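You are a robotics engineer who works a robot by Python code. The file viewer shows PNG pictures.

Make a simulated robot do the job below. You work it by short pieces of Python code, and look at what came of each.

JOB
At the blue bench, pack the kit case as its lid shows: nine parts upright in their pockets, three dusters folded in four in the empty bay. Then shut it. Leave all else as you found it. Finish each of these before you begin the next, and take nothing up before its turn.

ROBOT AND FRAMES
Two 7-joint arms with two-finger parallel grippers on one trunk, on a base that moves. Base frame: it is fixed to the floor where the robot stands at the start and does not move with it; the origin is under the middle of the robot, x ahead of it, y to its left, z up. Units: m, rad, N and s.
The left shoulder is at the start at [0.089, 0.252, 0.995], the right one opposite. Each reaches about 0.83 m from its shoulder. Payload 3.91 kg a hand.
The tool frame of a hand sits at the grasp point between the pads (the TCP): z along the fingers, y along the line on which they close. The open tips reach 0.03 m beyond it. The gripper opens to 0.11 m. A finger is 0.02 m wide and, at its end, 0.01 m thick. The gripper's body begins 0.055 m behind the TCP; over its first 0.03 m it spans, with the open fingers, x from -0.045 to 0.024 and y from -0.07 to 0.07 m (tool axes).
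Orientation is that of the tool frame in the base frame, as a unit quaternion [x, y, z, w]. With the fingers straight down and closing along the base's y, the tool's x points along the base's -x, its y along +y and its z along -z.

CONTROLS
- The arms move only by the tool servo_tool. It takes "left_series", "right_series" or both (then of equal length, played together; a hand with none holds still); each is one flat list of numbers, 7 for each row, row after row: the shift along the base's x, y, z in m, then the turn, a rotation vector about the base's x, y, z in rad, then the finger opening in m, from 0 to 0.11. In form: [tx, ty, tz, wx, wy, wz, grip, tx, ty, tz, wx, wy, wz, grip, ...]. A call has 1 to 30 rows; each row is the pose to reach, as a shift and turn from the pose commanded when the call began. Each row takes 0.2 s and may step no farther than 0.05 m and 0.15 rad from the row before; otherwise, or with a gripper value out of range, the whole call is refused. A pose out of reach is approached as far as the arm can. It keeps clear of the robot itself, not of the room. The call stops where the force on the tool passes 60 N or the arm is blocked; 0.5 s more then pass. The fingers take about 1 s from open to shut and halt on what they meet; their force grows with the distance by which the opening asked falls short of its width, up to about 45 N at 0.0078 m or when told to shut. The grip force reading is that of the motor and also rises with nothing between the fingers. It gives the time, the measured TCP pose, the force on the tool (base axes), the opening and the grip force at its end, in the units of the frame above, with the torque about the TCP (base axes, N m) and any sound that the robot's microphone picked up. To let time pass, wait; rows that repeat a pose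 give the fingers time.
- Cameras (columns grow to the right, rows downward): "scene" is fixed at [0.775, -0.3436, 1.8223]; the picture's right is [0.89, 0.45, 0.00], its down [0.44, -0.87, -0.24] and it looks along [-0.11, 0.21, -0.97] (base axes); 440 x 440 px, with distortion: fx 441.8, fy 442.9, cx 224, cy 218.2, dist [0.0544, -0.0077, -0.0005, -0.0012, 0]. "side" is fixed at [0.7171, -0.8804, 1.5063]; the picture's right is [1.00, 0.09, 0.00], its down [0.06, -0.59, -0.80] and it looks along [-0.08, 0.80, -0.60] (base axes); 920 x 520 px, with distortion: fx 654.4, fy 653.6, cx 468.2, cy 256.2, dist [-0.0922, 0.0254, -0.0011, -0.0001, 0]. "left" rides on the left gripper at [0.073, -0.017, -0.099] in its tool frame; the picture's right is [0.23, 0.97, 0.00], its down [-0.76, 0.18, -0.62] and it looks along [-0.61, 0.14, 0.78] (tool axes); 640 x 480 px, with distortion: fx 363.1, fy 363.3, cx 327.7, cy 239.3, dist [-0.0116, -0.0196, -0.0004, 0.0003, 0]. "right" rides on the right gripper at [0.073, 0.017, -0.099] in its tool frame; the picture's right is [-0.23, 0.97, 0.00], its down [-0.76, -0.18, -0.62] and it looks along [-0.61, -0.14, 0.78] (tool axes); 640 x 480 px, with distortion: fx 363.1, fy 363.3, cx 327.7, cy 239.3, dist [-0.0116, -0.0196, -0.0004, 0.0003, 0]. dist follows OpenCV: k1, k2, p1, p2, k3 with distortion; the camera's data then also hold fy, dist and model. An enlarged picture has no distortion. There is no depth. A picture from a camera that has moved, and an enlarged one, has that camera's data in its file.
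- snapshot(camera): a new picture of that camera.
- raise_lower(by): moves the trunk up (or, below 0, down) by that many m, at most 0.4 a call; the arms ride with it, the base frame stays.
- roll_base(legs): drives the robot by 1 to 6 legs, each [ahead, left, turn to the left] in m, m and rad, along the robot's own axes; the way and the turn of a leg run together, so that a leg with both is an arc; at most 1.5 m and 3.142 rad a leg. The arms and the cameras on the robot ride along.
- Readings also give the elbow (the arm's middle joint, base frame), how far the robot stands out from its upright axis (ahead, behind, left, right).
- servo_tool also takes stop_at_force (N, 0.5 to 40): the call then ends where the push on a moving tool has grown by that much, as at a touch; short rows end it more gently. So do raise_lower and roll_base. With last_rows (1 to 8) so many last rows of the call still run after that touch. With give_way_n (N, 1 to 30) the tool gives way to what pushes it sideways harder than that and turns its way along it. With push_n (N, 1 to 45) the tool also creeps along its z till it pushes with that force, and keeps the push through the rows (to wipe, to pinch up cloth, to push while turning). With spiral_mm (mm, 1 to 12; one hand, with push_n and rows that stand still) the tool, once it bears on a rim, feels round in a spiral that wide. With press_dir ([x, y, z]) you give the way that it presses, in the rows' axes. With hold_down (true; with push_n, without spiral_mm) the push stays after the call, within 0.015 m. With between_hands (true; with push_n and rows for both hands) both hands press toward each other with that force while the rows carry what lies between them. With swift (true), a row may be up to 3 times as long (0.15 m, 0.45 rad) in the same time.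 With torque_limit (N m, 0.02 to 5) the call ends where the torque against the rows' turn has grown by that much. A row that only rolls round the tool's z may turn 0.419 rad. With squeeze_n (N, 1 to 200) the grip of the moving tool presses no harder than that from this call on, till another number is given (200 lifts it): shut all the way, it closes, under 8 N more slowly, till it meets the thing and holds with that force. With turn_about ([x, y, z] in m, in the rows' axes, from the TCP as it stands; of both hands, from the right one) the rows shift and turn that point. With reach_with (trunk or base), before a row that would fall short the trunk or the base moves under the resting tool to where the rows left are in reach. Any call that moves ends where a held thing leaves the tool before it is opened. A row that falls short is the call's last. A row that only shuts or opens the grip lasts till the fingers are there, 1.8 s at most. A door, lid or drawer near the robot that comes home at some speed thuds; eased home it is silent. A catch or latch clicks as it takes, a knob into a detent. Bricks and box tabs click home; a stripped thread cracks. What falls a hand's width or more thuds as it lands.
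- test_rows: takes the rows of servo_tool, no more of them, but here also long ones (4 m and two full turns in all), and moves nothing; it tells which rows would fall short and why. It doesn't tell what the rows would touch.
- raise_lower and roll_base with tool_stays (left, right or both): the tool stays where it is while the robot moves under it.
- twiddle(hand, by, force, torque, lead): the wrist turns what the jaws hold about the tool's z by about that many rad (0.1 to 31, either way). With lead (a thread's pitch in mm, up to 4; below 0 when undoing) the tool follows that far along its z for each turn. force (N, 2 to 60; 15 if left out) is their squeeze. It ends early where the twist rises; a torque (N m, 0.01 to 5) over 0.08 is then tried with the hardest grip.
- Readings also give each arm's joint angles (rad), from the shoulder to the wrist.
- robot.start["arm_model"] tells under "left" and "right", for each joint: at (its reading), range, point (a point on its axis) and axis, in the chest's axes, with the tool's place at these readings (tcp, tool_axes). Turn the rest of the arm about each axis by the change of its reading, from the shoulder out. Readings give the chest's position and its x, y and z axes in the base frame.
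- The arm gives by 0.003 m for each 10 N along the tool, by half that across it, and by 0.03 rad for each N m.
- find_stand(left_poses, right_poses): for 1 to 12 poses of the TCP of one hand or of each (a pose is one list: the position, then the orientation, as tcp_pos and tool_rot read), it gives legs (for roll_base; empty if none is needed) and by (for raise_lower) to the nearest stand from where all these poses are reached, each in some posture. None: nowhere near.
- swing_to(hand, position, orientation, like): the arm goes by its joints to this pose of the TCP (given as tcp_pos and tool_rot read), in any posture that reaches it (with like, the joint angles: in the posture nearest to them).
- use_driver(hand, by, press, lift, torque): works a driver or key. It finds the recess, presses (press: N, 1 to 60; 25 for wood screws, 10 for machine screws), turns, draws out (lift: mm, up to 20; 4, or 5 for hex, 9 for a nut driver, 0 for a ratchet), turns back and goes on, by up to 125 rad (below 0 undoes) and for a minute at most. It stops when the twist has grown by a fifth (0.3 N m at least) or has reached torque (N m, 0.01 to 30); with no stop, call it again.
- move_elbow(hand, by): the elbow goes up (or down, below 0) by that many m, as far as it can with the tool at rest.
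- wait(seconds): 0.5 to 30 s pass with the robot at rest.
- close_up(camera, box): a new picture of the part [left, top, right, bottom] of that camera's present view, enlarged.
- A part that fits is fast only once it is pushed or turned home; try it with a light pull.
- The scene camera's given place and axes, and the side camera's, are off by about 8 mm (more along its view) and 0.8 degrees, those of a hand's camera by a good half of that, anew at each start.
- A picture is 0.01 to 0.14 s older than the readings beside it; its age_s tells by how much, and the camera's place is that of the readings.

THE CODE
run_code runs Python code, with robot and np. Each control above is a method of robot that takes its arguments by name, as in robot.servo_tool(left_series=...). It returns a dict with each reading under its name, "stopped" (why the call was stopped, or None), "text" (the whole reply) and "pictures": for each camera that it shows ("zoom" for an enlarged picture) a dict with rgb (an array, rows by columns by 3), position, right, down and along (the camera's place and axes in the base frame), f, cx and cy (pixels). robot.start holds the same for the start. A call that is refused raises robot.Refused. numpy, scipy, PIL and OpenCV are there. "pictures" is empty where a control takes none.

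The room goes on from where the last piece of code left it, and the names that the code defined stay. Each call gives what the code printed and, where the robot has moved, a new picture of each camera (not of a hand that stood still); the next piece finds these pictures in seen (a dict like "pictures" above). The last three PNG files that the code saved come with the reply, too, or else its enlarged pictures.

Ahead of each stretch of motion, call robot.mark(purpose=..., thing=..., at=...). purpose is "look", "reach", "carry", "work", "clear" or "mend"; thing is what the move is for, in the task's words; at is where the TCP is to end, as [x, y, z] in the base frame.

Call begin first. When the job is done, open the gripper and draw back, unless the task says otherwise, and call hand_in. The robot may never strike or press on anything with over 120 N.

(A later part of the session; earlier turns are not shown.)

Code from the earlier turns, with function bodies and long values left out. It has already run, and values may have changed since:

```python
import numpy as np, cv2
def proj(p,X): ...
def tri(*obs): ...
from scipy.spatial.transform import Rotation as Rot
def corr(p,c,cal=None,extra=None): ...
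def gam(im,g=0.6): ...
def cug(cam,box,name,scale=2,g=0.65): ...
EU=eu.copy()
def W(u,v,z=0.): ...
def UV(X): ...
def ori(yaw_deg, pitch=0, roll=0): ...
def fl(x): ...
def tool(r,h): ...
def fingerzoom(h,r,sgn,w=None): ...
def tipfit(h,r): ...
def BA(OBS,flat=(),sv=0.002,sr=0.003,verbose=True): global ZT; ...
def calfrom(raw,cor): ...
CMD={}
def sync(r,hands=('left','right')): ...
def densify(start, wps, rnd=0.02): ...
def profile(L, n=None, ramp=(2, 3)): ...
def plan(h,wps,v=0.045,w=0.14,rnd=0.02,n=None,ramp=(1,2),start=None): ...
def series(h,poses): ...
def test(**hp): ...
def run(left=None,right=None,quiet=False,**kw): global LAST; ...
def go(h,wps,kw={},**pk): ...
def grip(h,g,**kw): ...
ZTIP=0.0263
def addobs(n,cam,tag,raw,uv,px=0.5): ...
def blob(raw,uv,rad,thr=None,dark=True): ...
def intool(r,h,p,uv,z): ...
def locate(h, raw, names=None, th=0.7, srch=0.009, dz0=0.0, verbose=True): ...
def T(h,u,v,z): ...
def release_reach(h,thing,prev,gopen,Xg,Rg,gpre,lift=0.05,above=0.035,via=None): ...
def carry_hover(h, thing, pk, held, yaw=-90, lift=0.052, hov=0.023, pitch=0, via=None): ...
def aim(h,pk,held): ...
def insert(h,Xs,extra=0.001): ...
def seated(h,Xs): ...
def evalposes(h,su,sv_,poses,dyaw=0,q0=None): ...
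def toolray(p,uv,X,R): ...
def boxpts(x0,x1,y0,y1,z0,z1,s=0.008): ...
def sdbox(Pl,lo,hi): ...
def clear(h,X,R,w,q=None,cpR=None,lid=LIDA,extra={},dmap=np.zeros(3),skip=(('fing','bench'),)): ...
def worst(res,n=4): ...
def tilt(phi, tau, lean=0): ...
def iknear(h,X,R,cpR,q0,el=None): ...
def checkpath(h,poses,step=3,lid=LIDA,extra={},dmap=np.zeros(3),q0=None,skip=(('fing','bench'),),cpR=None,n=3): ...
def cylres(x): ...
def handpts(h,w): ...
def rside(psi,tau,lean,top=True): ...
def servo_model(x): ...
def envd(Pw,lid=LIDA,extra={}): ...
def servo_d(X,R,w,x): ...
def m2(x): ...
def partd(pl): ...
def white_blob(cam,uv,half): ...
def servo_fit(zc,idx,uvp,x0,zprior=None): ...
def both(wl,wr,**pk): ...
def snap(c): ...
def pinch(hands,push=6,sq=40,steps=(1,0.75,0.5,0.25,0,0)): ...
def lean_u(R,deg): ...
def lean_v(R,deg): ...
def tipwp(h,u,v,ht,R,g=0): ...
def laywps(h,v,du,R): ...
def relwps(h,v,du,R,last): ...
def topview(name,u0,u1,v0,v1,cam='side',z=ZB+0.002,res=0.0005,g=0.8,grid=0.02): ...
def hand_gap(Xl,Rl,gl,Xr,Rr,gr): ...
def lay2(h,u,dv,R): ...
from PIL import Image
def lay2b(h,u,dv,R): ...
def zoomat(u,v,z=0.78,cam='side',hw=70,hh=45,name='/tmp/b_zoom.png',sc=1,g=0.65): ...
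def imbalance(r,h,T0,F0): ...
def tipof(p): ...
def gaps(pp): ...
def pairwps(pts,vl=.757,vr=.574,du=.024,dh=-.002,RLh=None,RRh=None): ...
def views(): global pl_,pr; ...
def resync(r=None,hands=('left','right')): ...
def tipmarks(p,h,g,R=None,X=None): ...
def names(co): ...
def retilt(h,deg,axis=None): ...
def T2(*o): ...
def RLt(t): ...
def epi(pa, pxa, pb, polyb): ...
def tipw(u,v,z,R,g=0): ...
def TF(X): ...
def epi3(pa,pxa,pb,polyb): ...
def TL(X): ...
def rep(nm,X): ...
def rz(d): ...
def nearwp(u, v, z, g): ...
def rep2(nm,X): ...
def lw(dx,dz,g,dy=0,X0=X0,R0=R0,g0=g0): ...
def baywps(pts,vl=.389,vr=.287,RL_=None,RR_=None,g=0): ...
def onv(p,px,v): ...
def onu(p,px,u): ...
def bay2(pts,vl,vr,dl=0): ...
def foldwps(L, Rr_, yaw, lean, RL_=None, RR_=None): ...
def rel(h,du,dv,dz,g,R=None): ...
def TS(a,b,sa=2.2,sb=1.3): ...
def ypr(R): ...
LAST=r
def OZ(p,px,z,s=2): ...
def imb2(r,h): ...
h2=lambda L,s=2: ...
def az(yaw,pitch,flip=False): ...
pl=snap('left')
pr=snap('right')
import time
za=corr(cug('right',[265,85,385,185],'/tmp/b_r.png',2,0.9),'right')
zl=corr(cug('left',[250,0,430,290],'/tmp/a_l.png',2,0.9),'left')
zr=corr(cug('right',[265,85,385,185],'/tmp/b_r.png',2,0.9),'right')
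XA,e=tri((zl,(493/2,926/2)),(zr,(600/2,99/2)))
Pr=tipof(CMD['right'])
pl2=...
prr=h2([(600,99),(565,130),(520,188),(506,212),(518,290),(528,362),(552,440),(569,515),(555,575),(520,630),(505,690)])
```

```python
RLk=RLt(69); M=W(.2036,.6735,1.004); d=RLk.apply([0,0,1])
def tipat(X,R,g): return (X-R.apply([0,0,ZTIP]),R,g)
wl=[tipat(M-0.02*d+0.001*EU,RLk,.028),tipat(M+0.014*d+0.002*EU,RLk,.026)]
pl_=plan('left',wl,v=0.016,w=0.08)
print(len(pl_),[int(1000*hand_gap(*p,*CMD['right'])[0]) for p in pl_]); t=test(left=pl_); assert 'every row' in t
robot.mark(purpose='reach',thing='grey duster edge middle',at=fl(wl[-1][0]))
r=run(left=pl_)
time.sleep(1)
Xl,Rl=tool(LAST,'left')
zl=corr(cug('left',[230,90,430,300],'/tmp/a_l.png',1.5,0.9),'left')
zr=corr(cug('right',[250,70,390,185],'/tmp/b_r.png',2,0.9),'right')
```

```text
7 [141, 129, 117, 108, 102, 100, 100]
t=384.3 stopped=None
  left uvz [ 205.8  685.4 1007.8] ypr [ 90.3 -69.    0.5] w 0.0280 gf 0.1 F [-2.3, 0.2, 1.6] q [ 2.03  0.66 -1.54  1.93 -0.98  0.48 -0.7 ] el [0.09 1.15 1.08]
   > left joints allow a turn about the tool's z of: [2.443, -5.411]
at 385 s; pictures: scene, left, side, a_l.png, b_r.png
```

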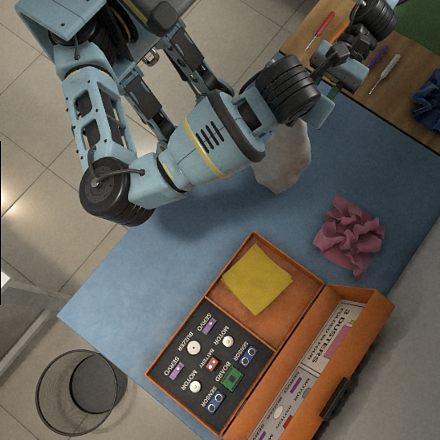

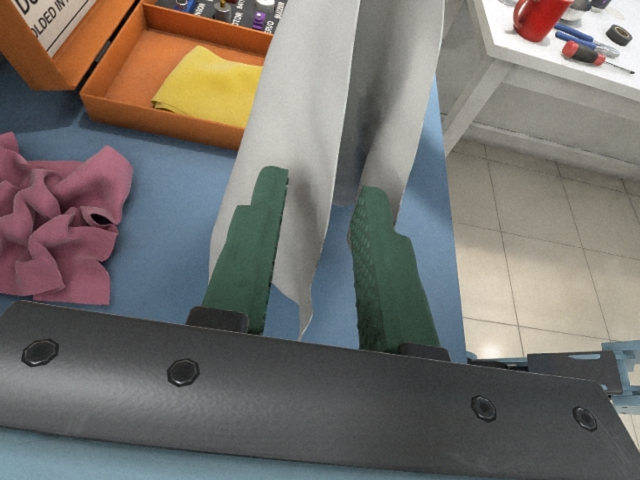

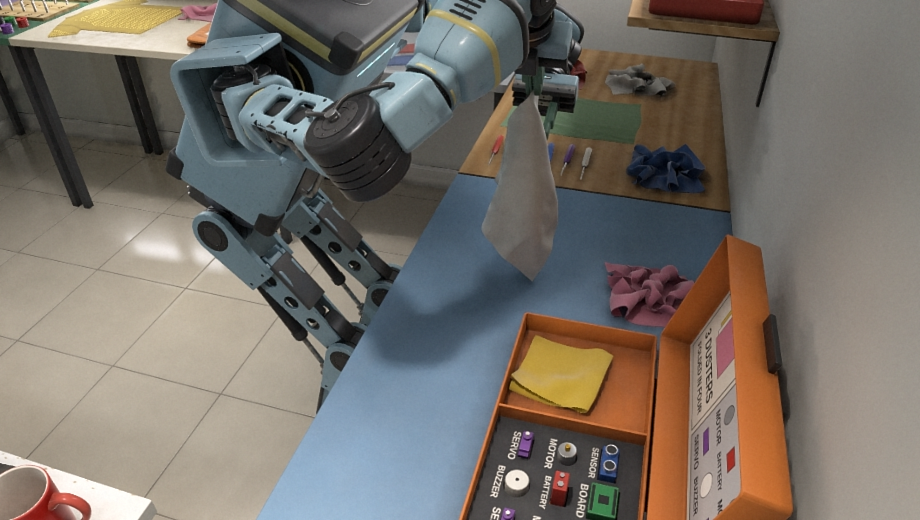

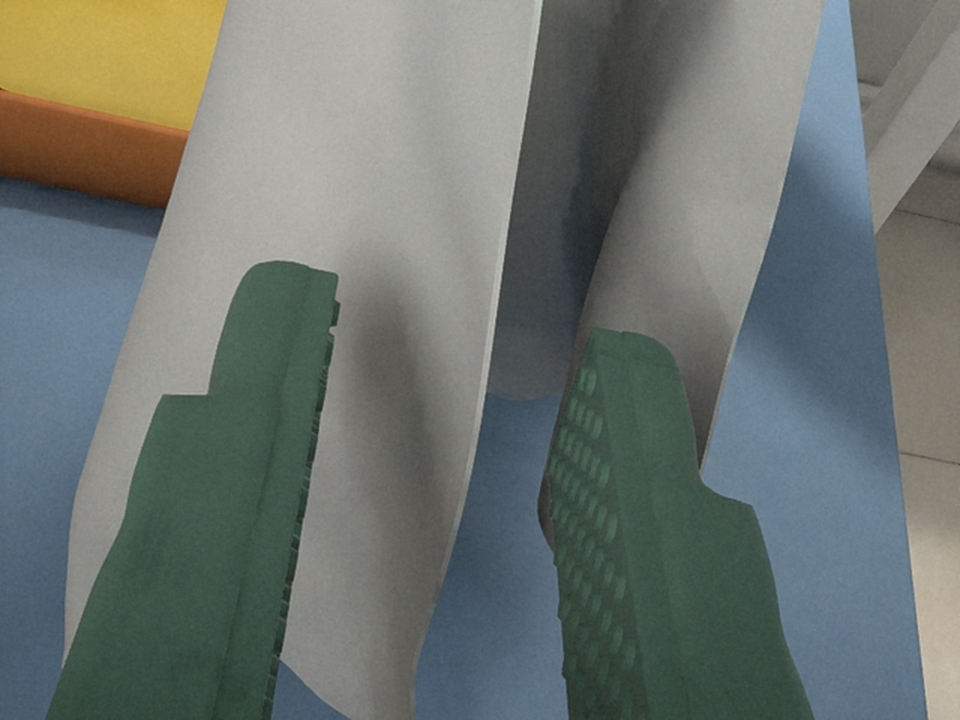

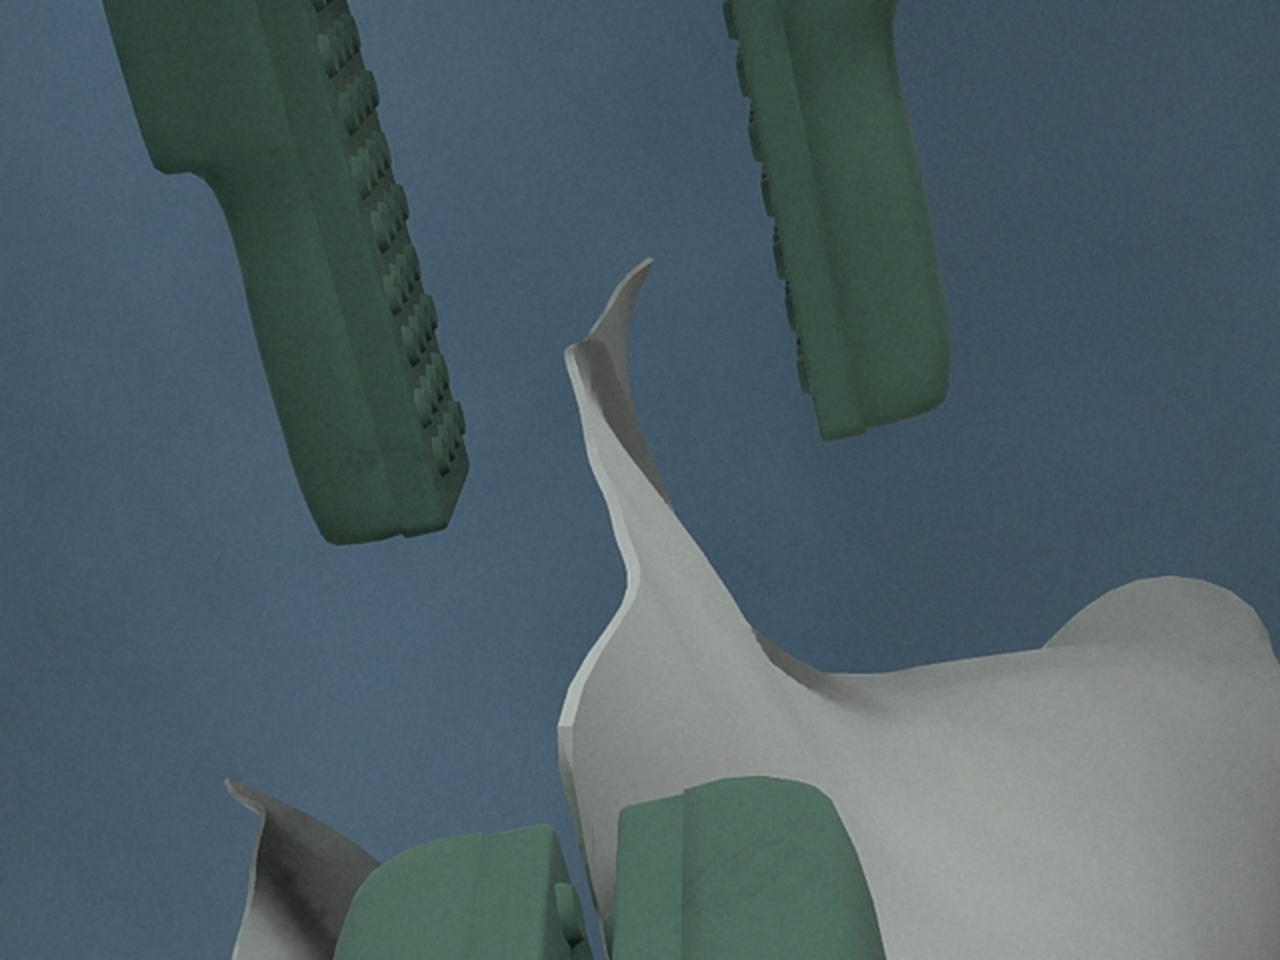

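```python
print('M px',proj(zr,[M])*2)
for y in (-.014,.014):
    for x in (.009,-.009):
        print(x,y,np.round(proj(zr,[Xl+Rl.apply([x,y,.0285])])*2))
print('far top corner',TL(tri((zl,(337/1.5,274/1.5)),(zr,(822/2,440/2)))[0]),'near',TL(tri((zl,(594/1.5,330/1.5)),(zr,(446/2,528/2)))[0]))
```

```text
M px [[595.9464 263.5131]]
0.009 -0.014 [[841. 449.]]
-0.009 -0.014 [[842. 399.]]
0.009 0.014 [[491. 527.]]
-0.009 0.014 [[513. 473.]]
far top corner [ 11.2 -14.1  27. ] near [10.4 15.8 27.7]
at 385 s; pictures: none, as the robot has not moved
```

```python
X,R,g=CMD['left']; X2=X+0.0065*d+np.array([0,0,0.004])-0.001*EU
r=run(left=[[X+(X2-X)*.6,R,.028],[X2,R,.028],[X2,R,0.0]],squeeze_n=40)
Xl,Rl=tool(LAST,'left')
zl=corr(cug('left',[230,90,430,300],'/tmp/a_l.png',1.5,0.9),'left')
zr=corr(cug('right',[250,70,390,185],'/tmp/b_r.png',2,0.9),'right')
```

```text
t=386.7 stopped=None
  left uvz [ 204.6  678.4 1009.2] ypr [ 90.3 -69.    0.5] w 0.0018 gf 44.7 F [-2.1, 0.4, 1.5] q [ 2.04  0.65 -1.55  1.93 -0.99  0.47 -0.68] el [0.09 1.14 1.08]
   > left joints allow a turn about the tool's z of: [2.443, -5.411]
at 388 s; pictures: scene, left, side, a_l.png, b_r.png
```

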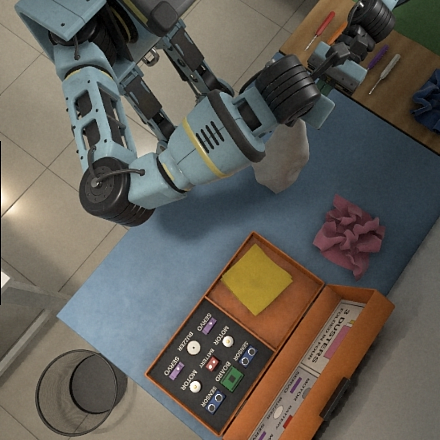

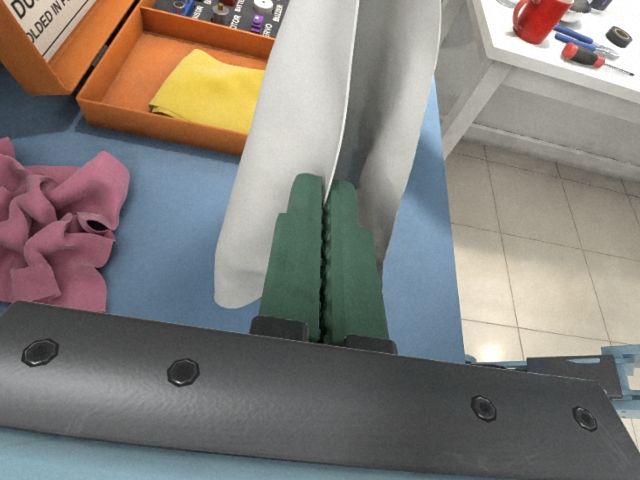

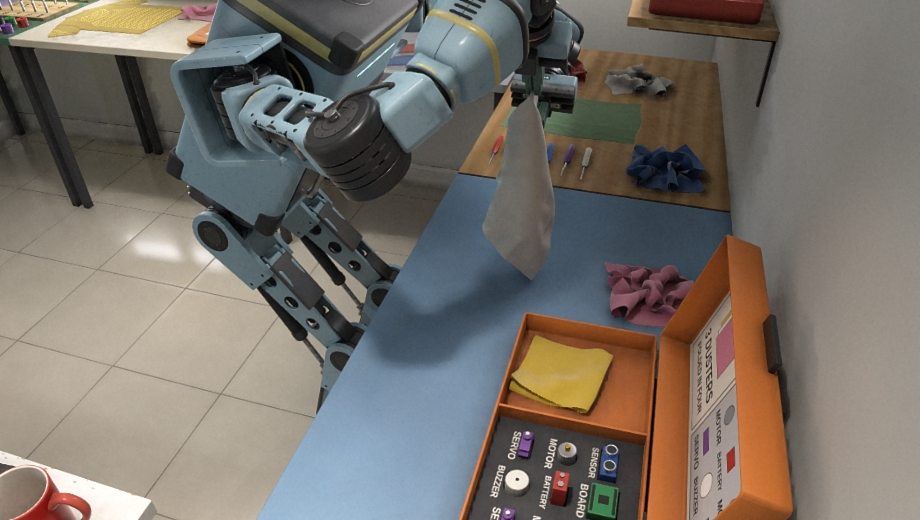

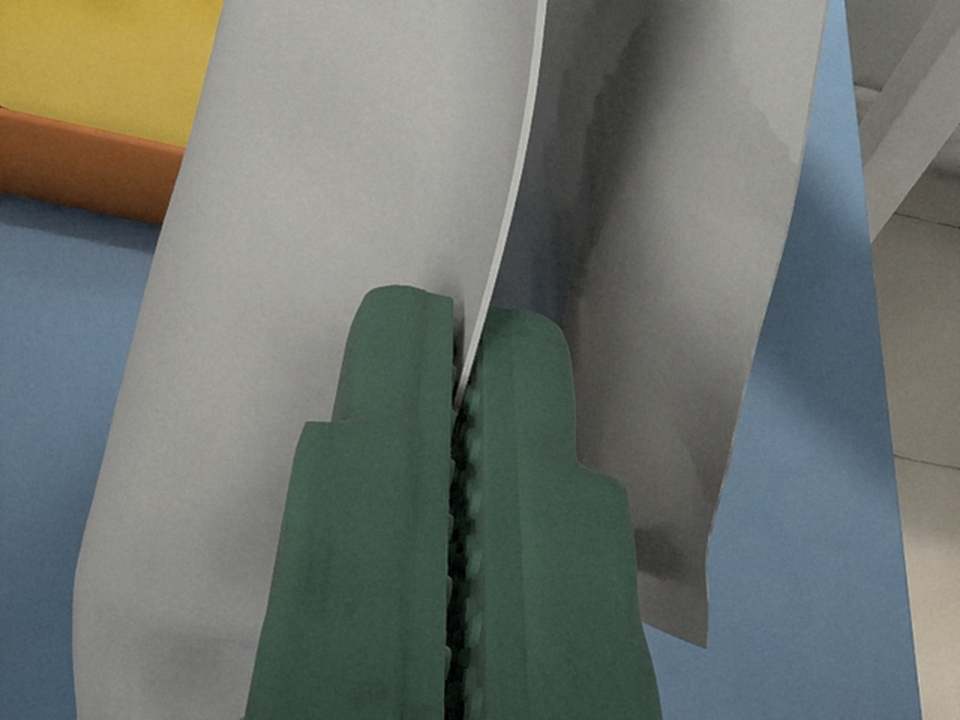

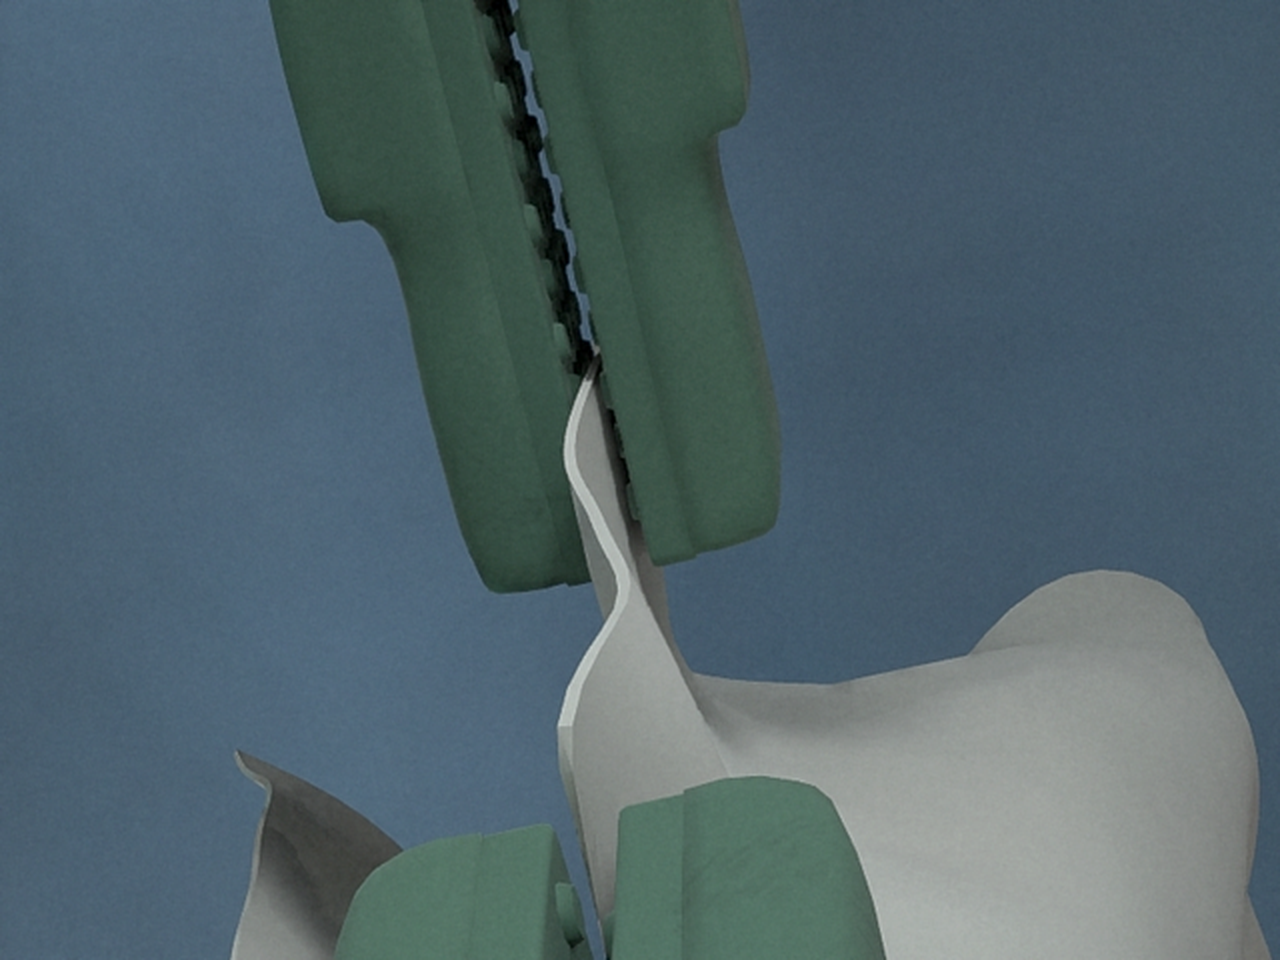

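```python
RRt=lambda t: lean_v(ori(-90),t)
wl=[tipw(.20,.695,1.04,lean_v(ori(65),-38)),tipw(.19,.74,1.065,lean_v(ori(20,4),-10)),tipw(.185,.745,1.025,ori(0,5)),tipw(.185,.70,.985,ori(0,5)),tipw(.185,.58,.895,lean_v(ori(0,5),5))]
wr=[tipw(.198,.615,1.09,RRt(33)),tipw(.18,.648,1.055,RRt(40)),tipw(.172,.66,.99,RRt(48)),tipw(.17,.62,.94,RRt(54)),tipw(.168,.508,.832,RRt(62))]
def both_wp(wl,wr,**pk):
    # waypoint by waypoint in step, then one smooth profile
    L=[CMD['left']]+[list(w) for w in wl]; R_=[CMD['right']]+[list(w) for w in wr]
    v=pk.get('v',0.025); w=pk.get('w',0.13)
    c=[max(max(np.linalg.norm(P[i+1][0]-P[i][0])/v,(P[i+1][1]*P[i][1].inv()).magnitude()/w) for P in (L,R_)) for i in range(len(L)-1)]
    s=np.concatenate([[0],np.cumsum(c)]); f=profile(s[-1],None,pk.get('ramp',(1,2)))
    def at(P,x):
        t=np.interp(x,s,np.arange(len(s))); i=min(int(t),len(s)-2); a=t-i
        R=Rot.from_rotvec(a*(P[i+1][1]*P[i][1].inv()).as_rotvec())*P[i][1]
        return tipof(P[i])*(1-a)+tipof(P[i+1])*a,R,P[i][2]*(1-a)+P[i+1][2]*a
    out={}
    for h,P in (('left',L),('right',R_)):
        rows=[]
        for x in f*s[-1]:
            dx=min(pk.get('sm',0.9),x,s[-1]-x); S_=[at(P,x+k*dx) for k in (-1,-.5,0,.5,1)]
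            R=Rot.concatenate([q[1] for q in S_]).mean(); T=np.mean([q[0] for q in S_],0)
            rows.append([T-R.apply([0,0,ZTIP]),R,float(S_[2][2])])
        out[h]=rows
    return out
pp=both_wp(wl,wr,v=0.022,w=0.13)
g_=gaps(pp); print(len(pp['left']),g_); t=test(**pp); print(t)
checkpath('left',pp['left'],step=4); checkpath('right',pp['right'],step=4)
```

```text
28 [(92, 103), (87, 98), (82, 95), (79, 93), (77, 93), (71, 92), (65, 91), (62, 89), (62, 88), (65, 88), (67, 88), (59, 90), (54, 91), (52, 92), (52, 92), (52, 92), (53, 92), (56, 92), (60, 92), (62, 93), (63, 93), (64, 93), (65, 94), (67, 94), (68, 95), (69, 96), (69, 96), (70, 97)]
every row is in reach
0 [ 204.  683. 1016.] e0.000 m0.59 el [0.09 1.14 1.09] [('wrist-shelf', 72), ('fore-shelf', 83), ('body-shelf', 110)]
4 [ 201.  707. 1053.] e0.000 m0.60 el [0.09 1.12 1.17] [('wrist-shelf', 79), ('fore-shelf', 83), ('body-shelf', 95)]
8 [ 196.  725. 1074.] e0.000 m0.49 el [0.09 1.09 1.21] [('fore-shelf', 94), ('wrist-shelf', 105), ('body-shelf', 119)]
12 [ 189.  742. 1088.] e0.000 m0.40 el [0.09 1.07 1.24] [('fore-shelf', 126), ('body-shelf', 135), ('elbow-shelf', 147)]
16 [ 183.  737. 1046.] e0.000 m0.44 el [0.1  1.04 1.23] [('fore-shelf', 129), ('elbow-shelf', 140), ('body-shelf', 148)]
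20 [183. 679. 996.] e0.000 m0.51 el [0.12 0.98 1.21] [('elbow-shelf', 128), ('fore-shelf', 128), ('upper-shelf', 151)]
24 [183. 614. 948.] e0.000 m0.30 el [0.12 0.9  1.18] [('elbow-shelf', 137), ('fore-shelf', 147), ('upper-shelf', 148)]
27 [183. 578. 921.] e0.000 m0.17 el [0.12 0.86 1.16] [('elbow-shelf', 150), ('upper-shelf', 155), ('fing-case', 171)]
0 [ 209.  606. 1124.] e0.000 m0.48 el [0.07 0.27 1.15] [('cam-shelf', 267), ('fing-shelf', 274), ('body-shelf', 289)]
4 [ 200.  602. 1114.] e0.000 m0.52 el [0.06 0.26 1.14] [('cam-shelf', 276), ('fing-shelf', 281), ('body-shelf', 298)]
8 [ 190.  613. 1097.] e0.000 m0.61 el [0.06 0.25 1.12] [('cam-shelf', 273), ('fing-shelf', 275), ('upper-bench', 291)]
12 [ 181.  629. 1075.] e0.000 m0.53 el [0.06 0.25 1.11] [('cam-shelf', 268), ('fing-shelf', 269), ('elbow-bench', 278)]
16 [ 172.  633. 1001.] e0.000 m0.42 el [0.03 0.23 1.05] [('elbow-bench', 224), ('upper-bench', 229), ('body-bench', 238)]
20 [170. 579. 936.] e0.000 m0.42 el [-0.03  0.19  1.02] [('body-case', 156), ('body-bench', 164), ('fing-case', 191)]
24 [169. 518. 877.] e0.000 m0.53 el [-0.07  0.17  1.01] [('body-case', 87), ('body-bench', 99), ('fing-case', 114)]
27 [168. 485. 844.] e0.000 m0.63 el [-0.09  0.16  1.  ] [('body-case', 52), ('body-bench', 64), ('fing-case', 81)]
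at 388 s; pictures: scene, side
```

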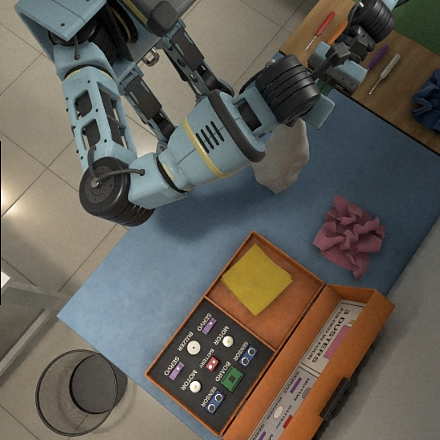

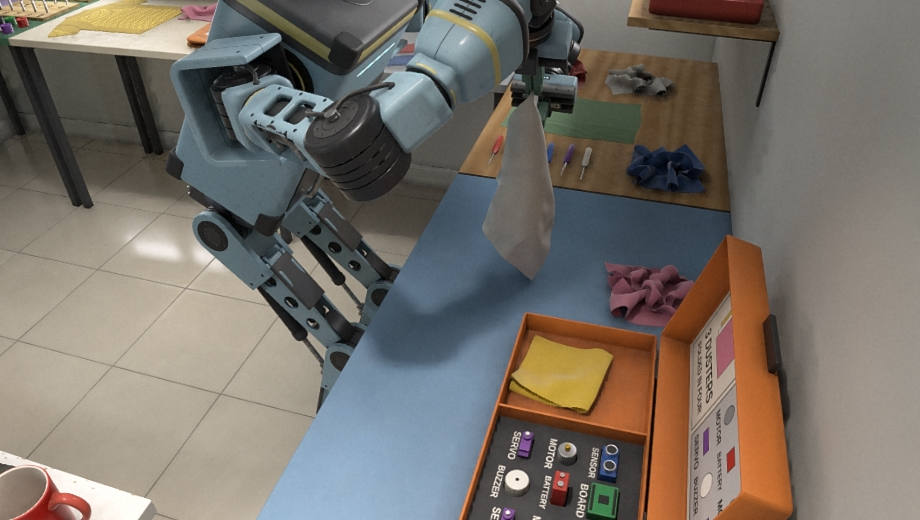

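```python
wl1=wl[:2]+[tipw(.185,.745,1.05,ori(0,5))]; wr1=wr[:2]+[tipw(.172,.662,1.01,RRt(48))]
pp=both_wp(wl1,wr1,v=0.022,w=0.13)
g_=gaps(pp); print(len(pp['left']),g_); t=test(**pp); assert 'every row' in t
robot.mark(purpose='work',thing='grey duster',at=fl(wl1[-1][0]))
r=run(**pp); time.sleep(2)
pl=snap('left'); pr=snap('right')
for c,p in (('left',pl),('right',pr)):
    Image.fromarray(gam(p['rgb'],0.8)).resize((1280,960),Image.LANCZOS).save('/tmp/a_%s.png'%c)
zs=zoomat(0.19,0.72,0.91,'side',hw=100,hh=100,name='/tmp/c_s.png')
```

```text
17 [(92, 103), (87, 98), (82, 95), (79, 93), (77, 93), (70, 92), (64, 91), (61, 89), (63, 88), (66, 88), (66, 89), (58, 90), (53, 91), (51, 91), (51, 91), (50, 92), (50, 93)]
t=391.6 stopped=None
  left uvz [ 182.5  742.4 1074. ] ypr [-0.2  5.3 -0.3] w 0.0018 gf 45.2 F [-0.1, -8.6, -5.1] q [ 2.56  0.32 -1.6   1.75 -1.21  1.6  -1.7 ] el [0.1  1.04 1.24]
  right uvz [ 171.6  644.3 1029.5] ypr [-90. -49.  -0.] w 0.0018 gf 45.2 F [0.1, 8.1, 4.5] q [ 1.92  0.83 -1.16  2.08 -1.24  1.07 -0.38] el [0.04 0.24 1.06]
   > left joints allow a turn about the tool's z of: [1.396, -4.887] | right joints allow a turn about the tool's z of: [4.189, -2.618]
at 393 s; pictures: scene, right, left, side, a_left.png, a_right.png, c_s.png
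```

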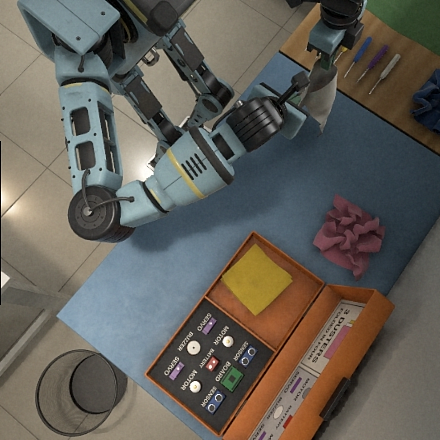

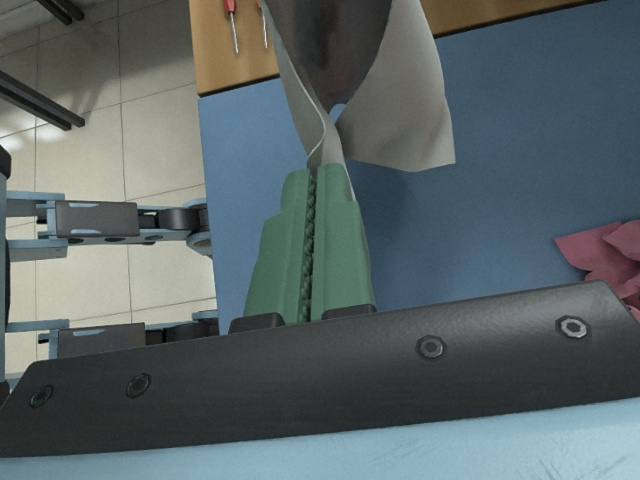

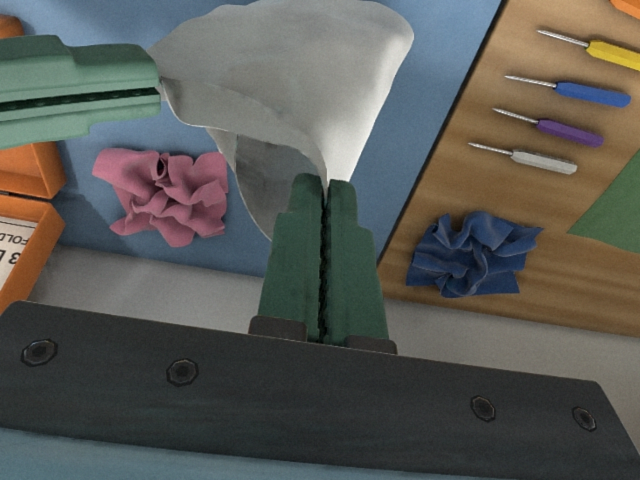

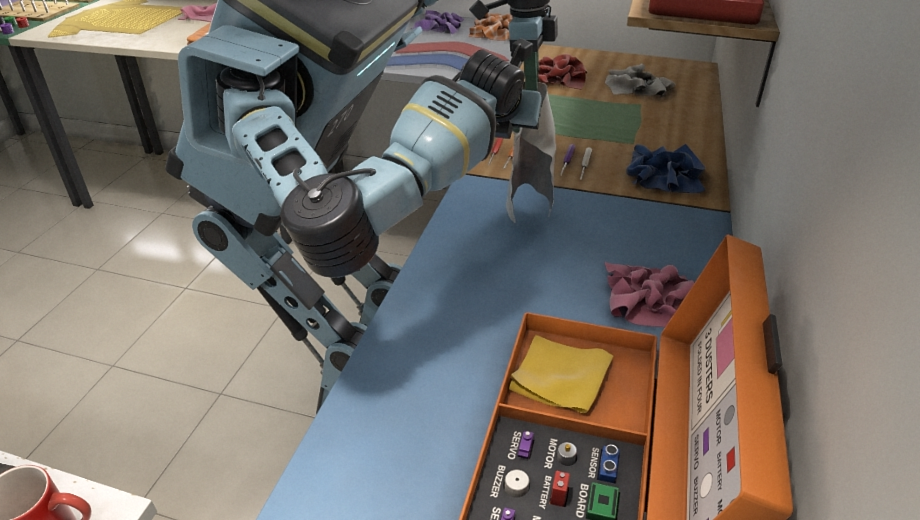

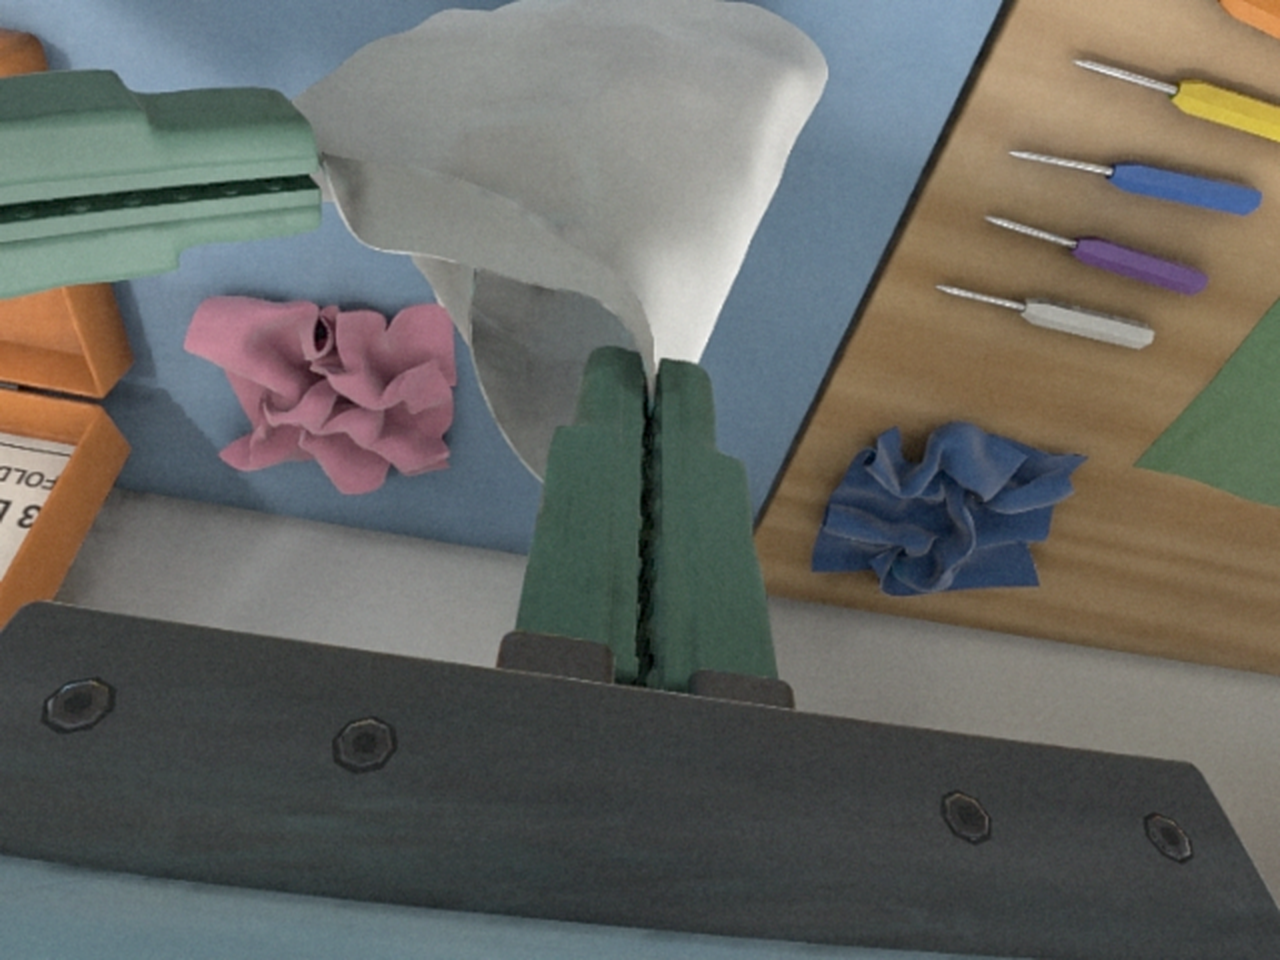

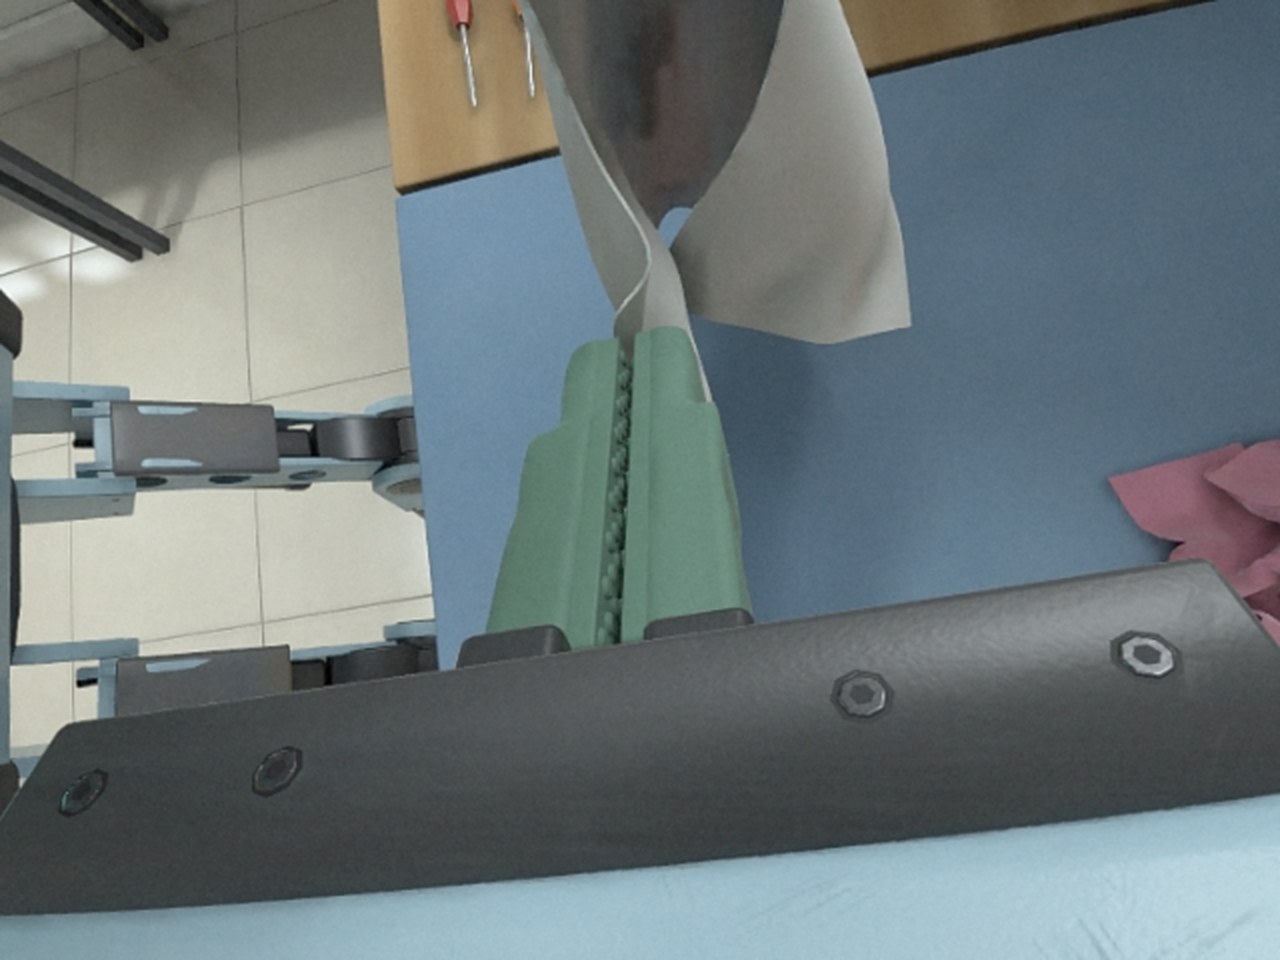

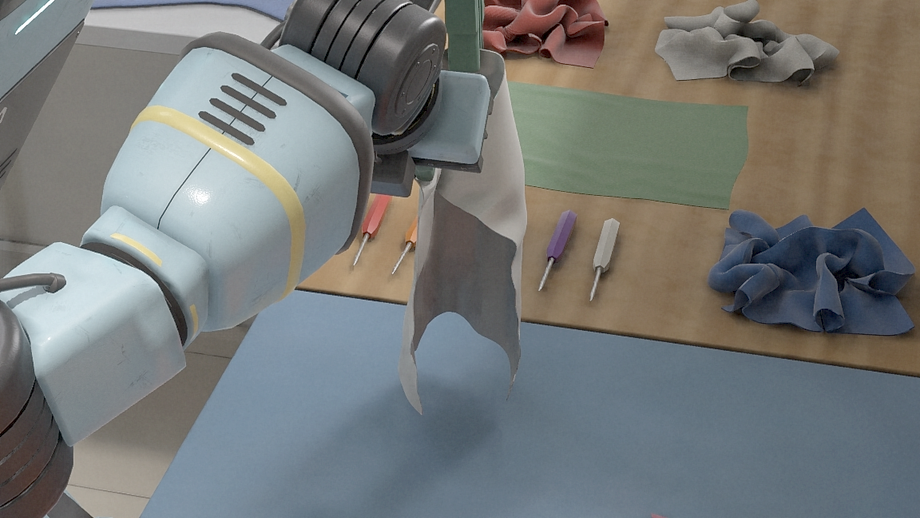

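```python
zl=corr(cug('left',[140,60,360,260],'/tmp/a_l.png',2,0.8),'left')
zr=corr(cug('right',[250,0,470,190],'/tmp/b_r.png',2,0.8),'right')
zs=zoomat(0.2,0.715,0.97,'side',hw=50,hh=50,name='/tmp/c_s.png',sc=1.3)
```

```text
at 393 s; pictures: a_l.png, b_r.png, c_s.png
```

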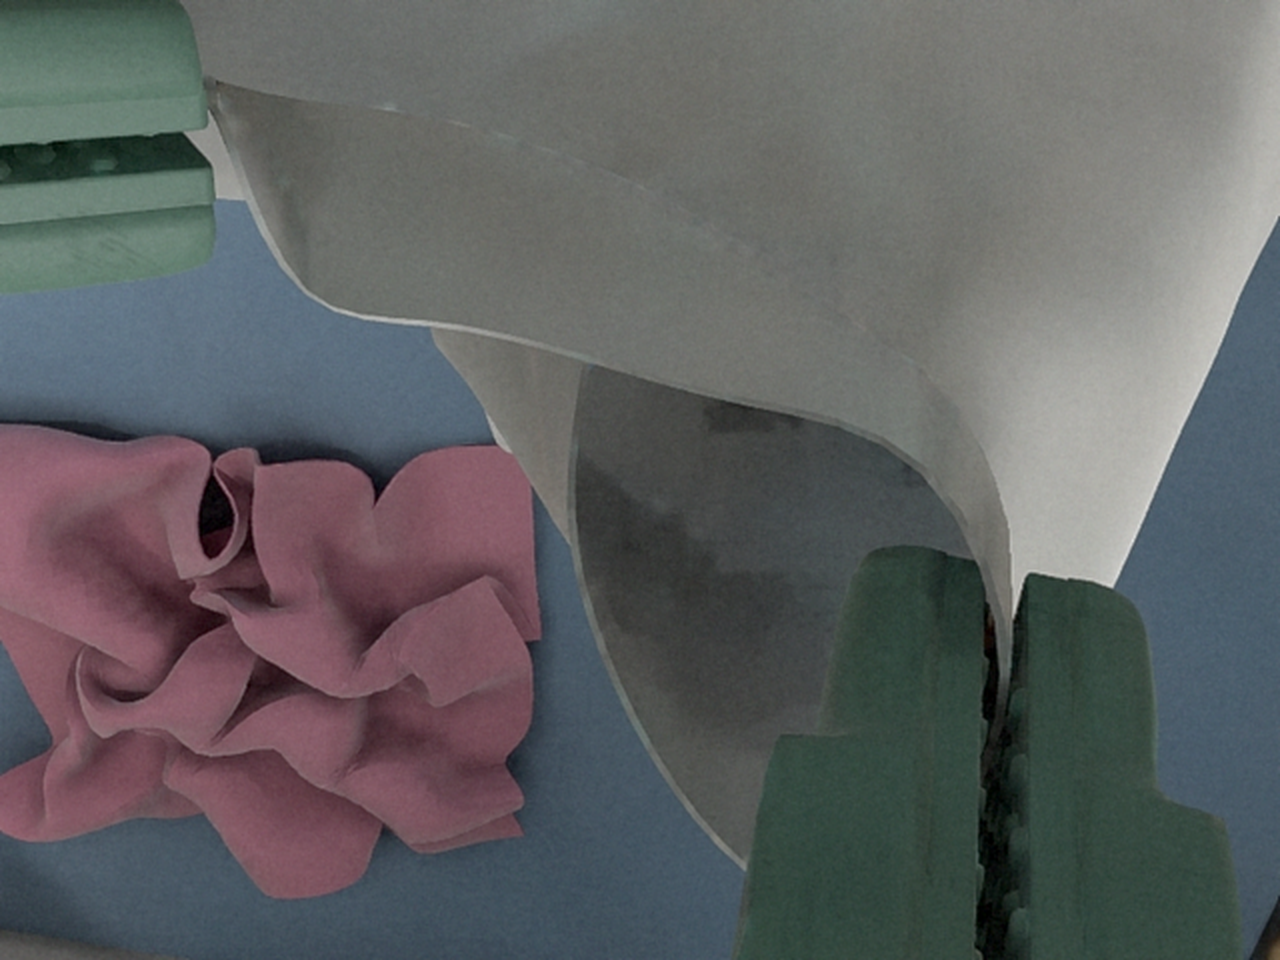

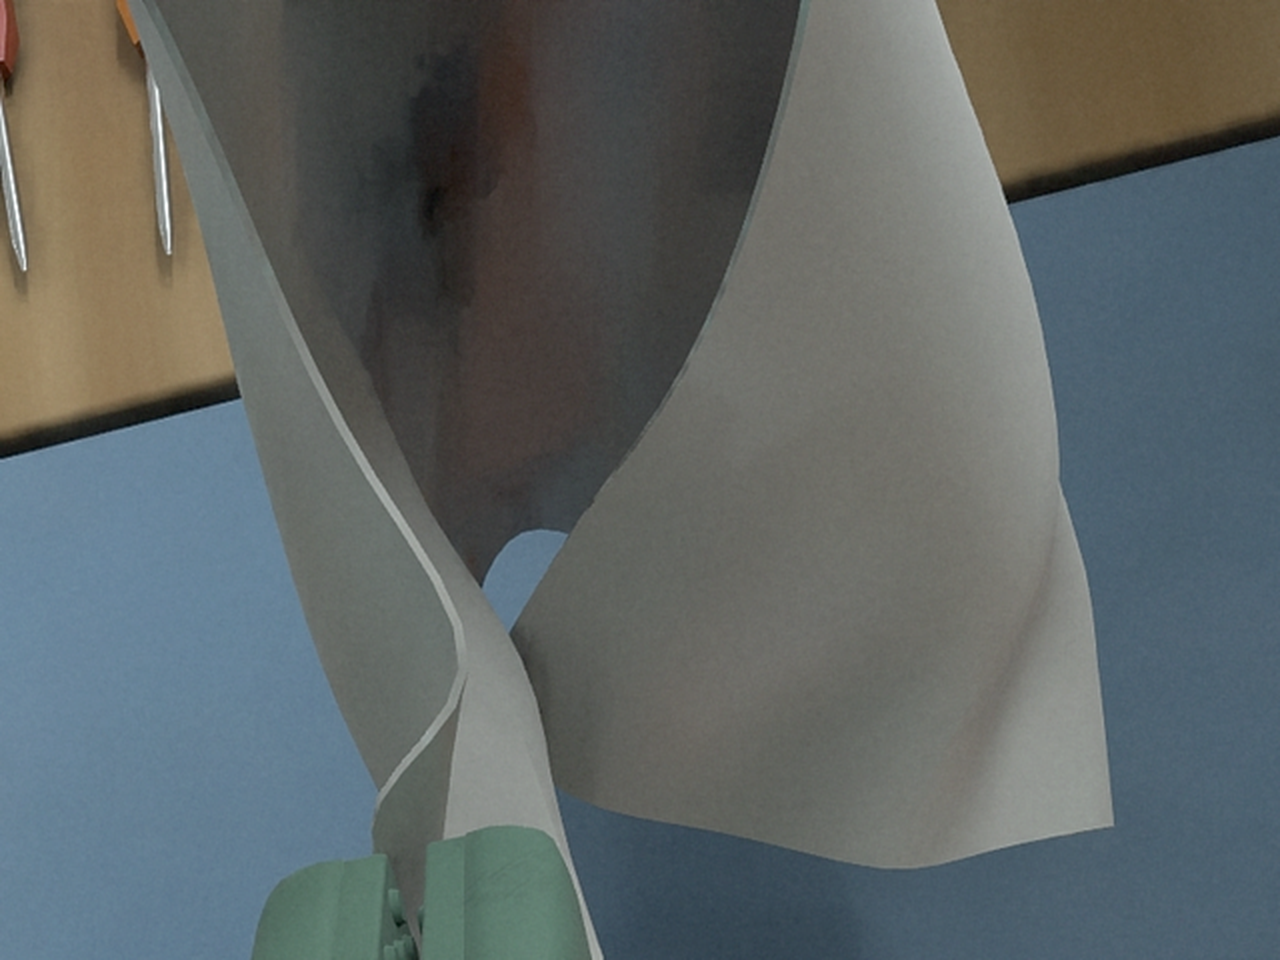

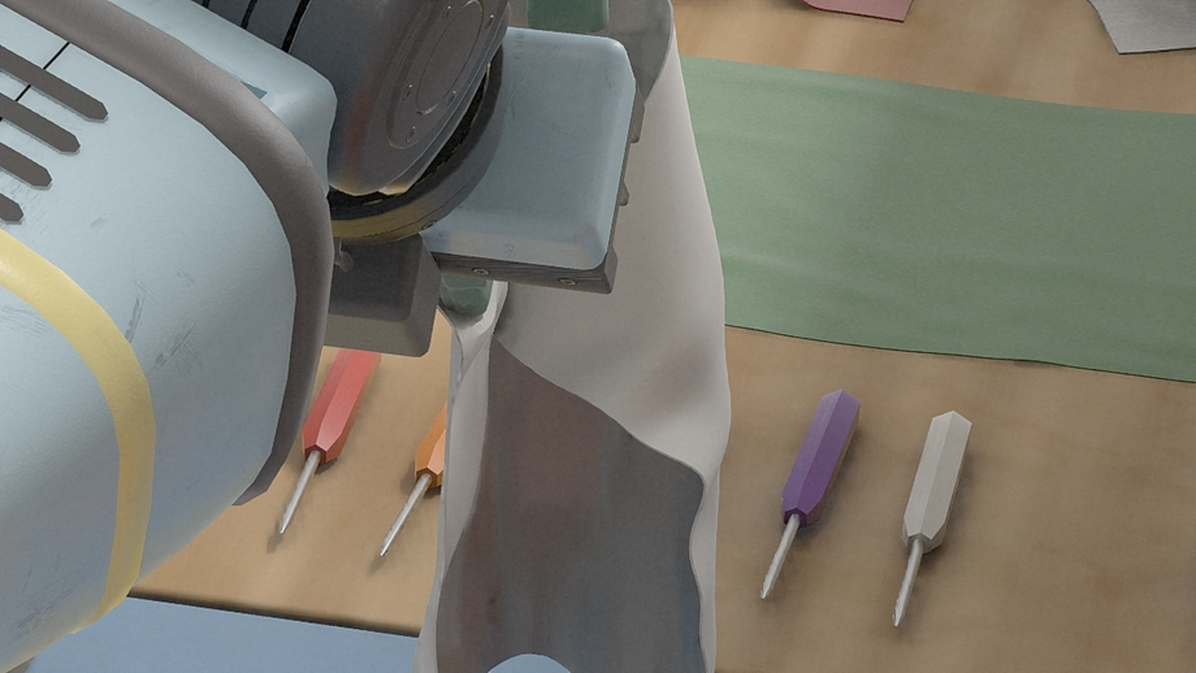

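```python
eL=h2([(745,868),(670,775),(610,660),(575,550),(572,450),(585,365)]); eR=h2([(830,-200),(805,0),(780,130),(735,260),(690,365),(610,480),(515,630),(470,700)])
Pl=tipof(tool(LAST,'left')); Pr=tipof(tool(LAST,'right')); print(np.round(UV(Pl)*1000),np.round(UV(Pr)*1000))
for p in eL:
    X=epi3(zl,p,zr,eR); print('top',np.round(UV(X)*1000),round(1000*np.linalg.norm(X-Pl)))
sR=h2([(480,765),(560,792),(700,828),(900,868),(1112,825)]); sS=h2([(495,340),(545,378),(600,410),(645,445),(695,468),(703,490)],1.3)
for p in h2([(570,545),(500,440),(432,330)]):
    X=epi3(zl,p,zr,sR); X2=epi3(zl,p,zs,sS); print('side',np.round(UV(X)*1000),round(1000*np.linalg.norm(X-Pl)),np.round(UV(X2)*1000))
eB=h2([(140,0),(230,200),(320,390),(400,520),(460,630),(455,700),(380,800)])
for p in h2([(1000,650),(930,470),(800,410),(600,362),(400,320),(310,295),(250,200)]):
    X=epi3(zl,p,zr,eB); print('B edge',np.round(UV(X)*1000),round(1000*np.linalg.norm(X-Pl)))
```

```text
[ 185.  742. 1048.] [ 172.  664. 1012.]
top [ 215.  725. 1045.] 34
top [ 211.  717. 1040.] 37
top [ 206.  709. 1030.] 43
top [ 200.  704. 1022.] 49
top [ 194.  702. 1014.] 54
top [ 189.  701. 1006.] 59
side [243. 688. 954.] 123 [239. 689. 955.]
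side [233. 682. 956.] 120 [234. 681. 954.]
side [208. 678. 974.] 101 [212. 676. 967.]
B edge [ 172.  735. 1047.] 15
B edge [ 168.  732. 1041.] 21
B edge [ 166.  724. 1045.] 26
B edge [ 170.  708. 1038.] 39
B edge [ 177.  689. 1027.] 58
B edge [ 178.  681. 1024.] 67
B edge [ 172.  675. 1021.] 74
at 393 s; pictures: none, as the robot has not moved
```

```python
a=tipw(.173,.666,1.010,RRt(50),.02); b=tipw(.182,.660,1.014,RRt(60),.07); c=tipw(.185,.658,1.018,RRt(66),.1)
print(hand_gap(*CMD['left'],*tipw(.185,.719,1.011,RRt(66),.1)))
rows=[list(a)]+plan('right',[b,c],n=4,start=list(a))+[list(c)]
robot.mark(purpose='reach',thing='grey duster corners',at=fl(c[0]))
r=run(right=rows); time.sleep(2)
pl=snap('left'); pr=snap('right')
for c,p in (('left',pl),('right',pr)):
    Image.fromarray(gam(p['rgb'],0.8)).resize((1280,960),Image.LANCZOS).save('/tmp/a_%s.png'%c)
zs=zoomat(0.19,0.72,0.93,'side',hw=80,hh=80,name='/tmp/c_s.png')
```

```text
(np.float64(0.03958282332112546), np.float64(0.2794180974250048))
t=394.4 stopped=None
  right uvz [ 185.6  633.2 1028.4] ypr [-89.8 -66.    0.1] w 0.1001 gf 0.0 F [-0.3, 0.2, -0.6] q [ 1.69  0.9  -1.03  2.05 -1.08  0.88 -0.66] el [0.01 0.22 1.02]
   > right joints allow a turn about the tool's z of: [4.887, -2.443]
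at 398 s; pictures: scene, right, side, a_left.png, a_right.png, c_s.png
```

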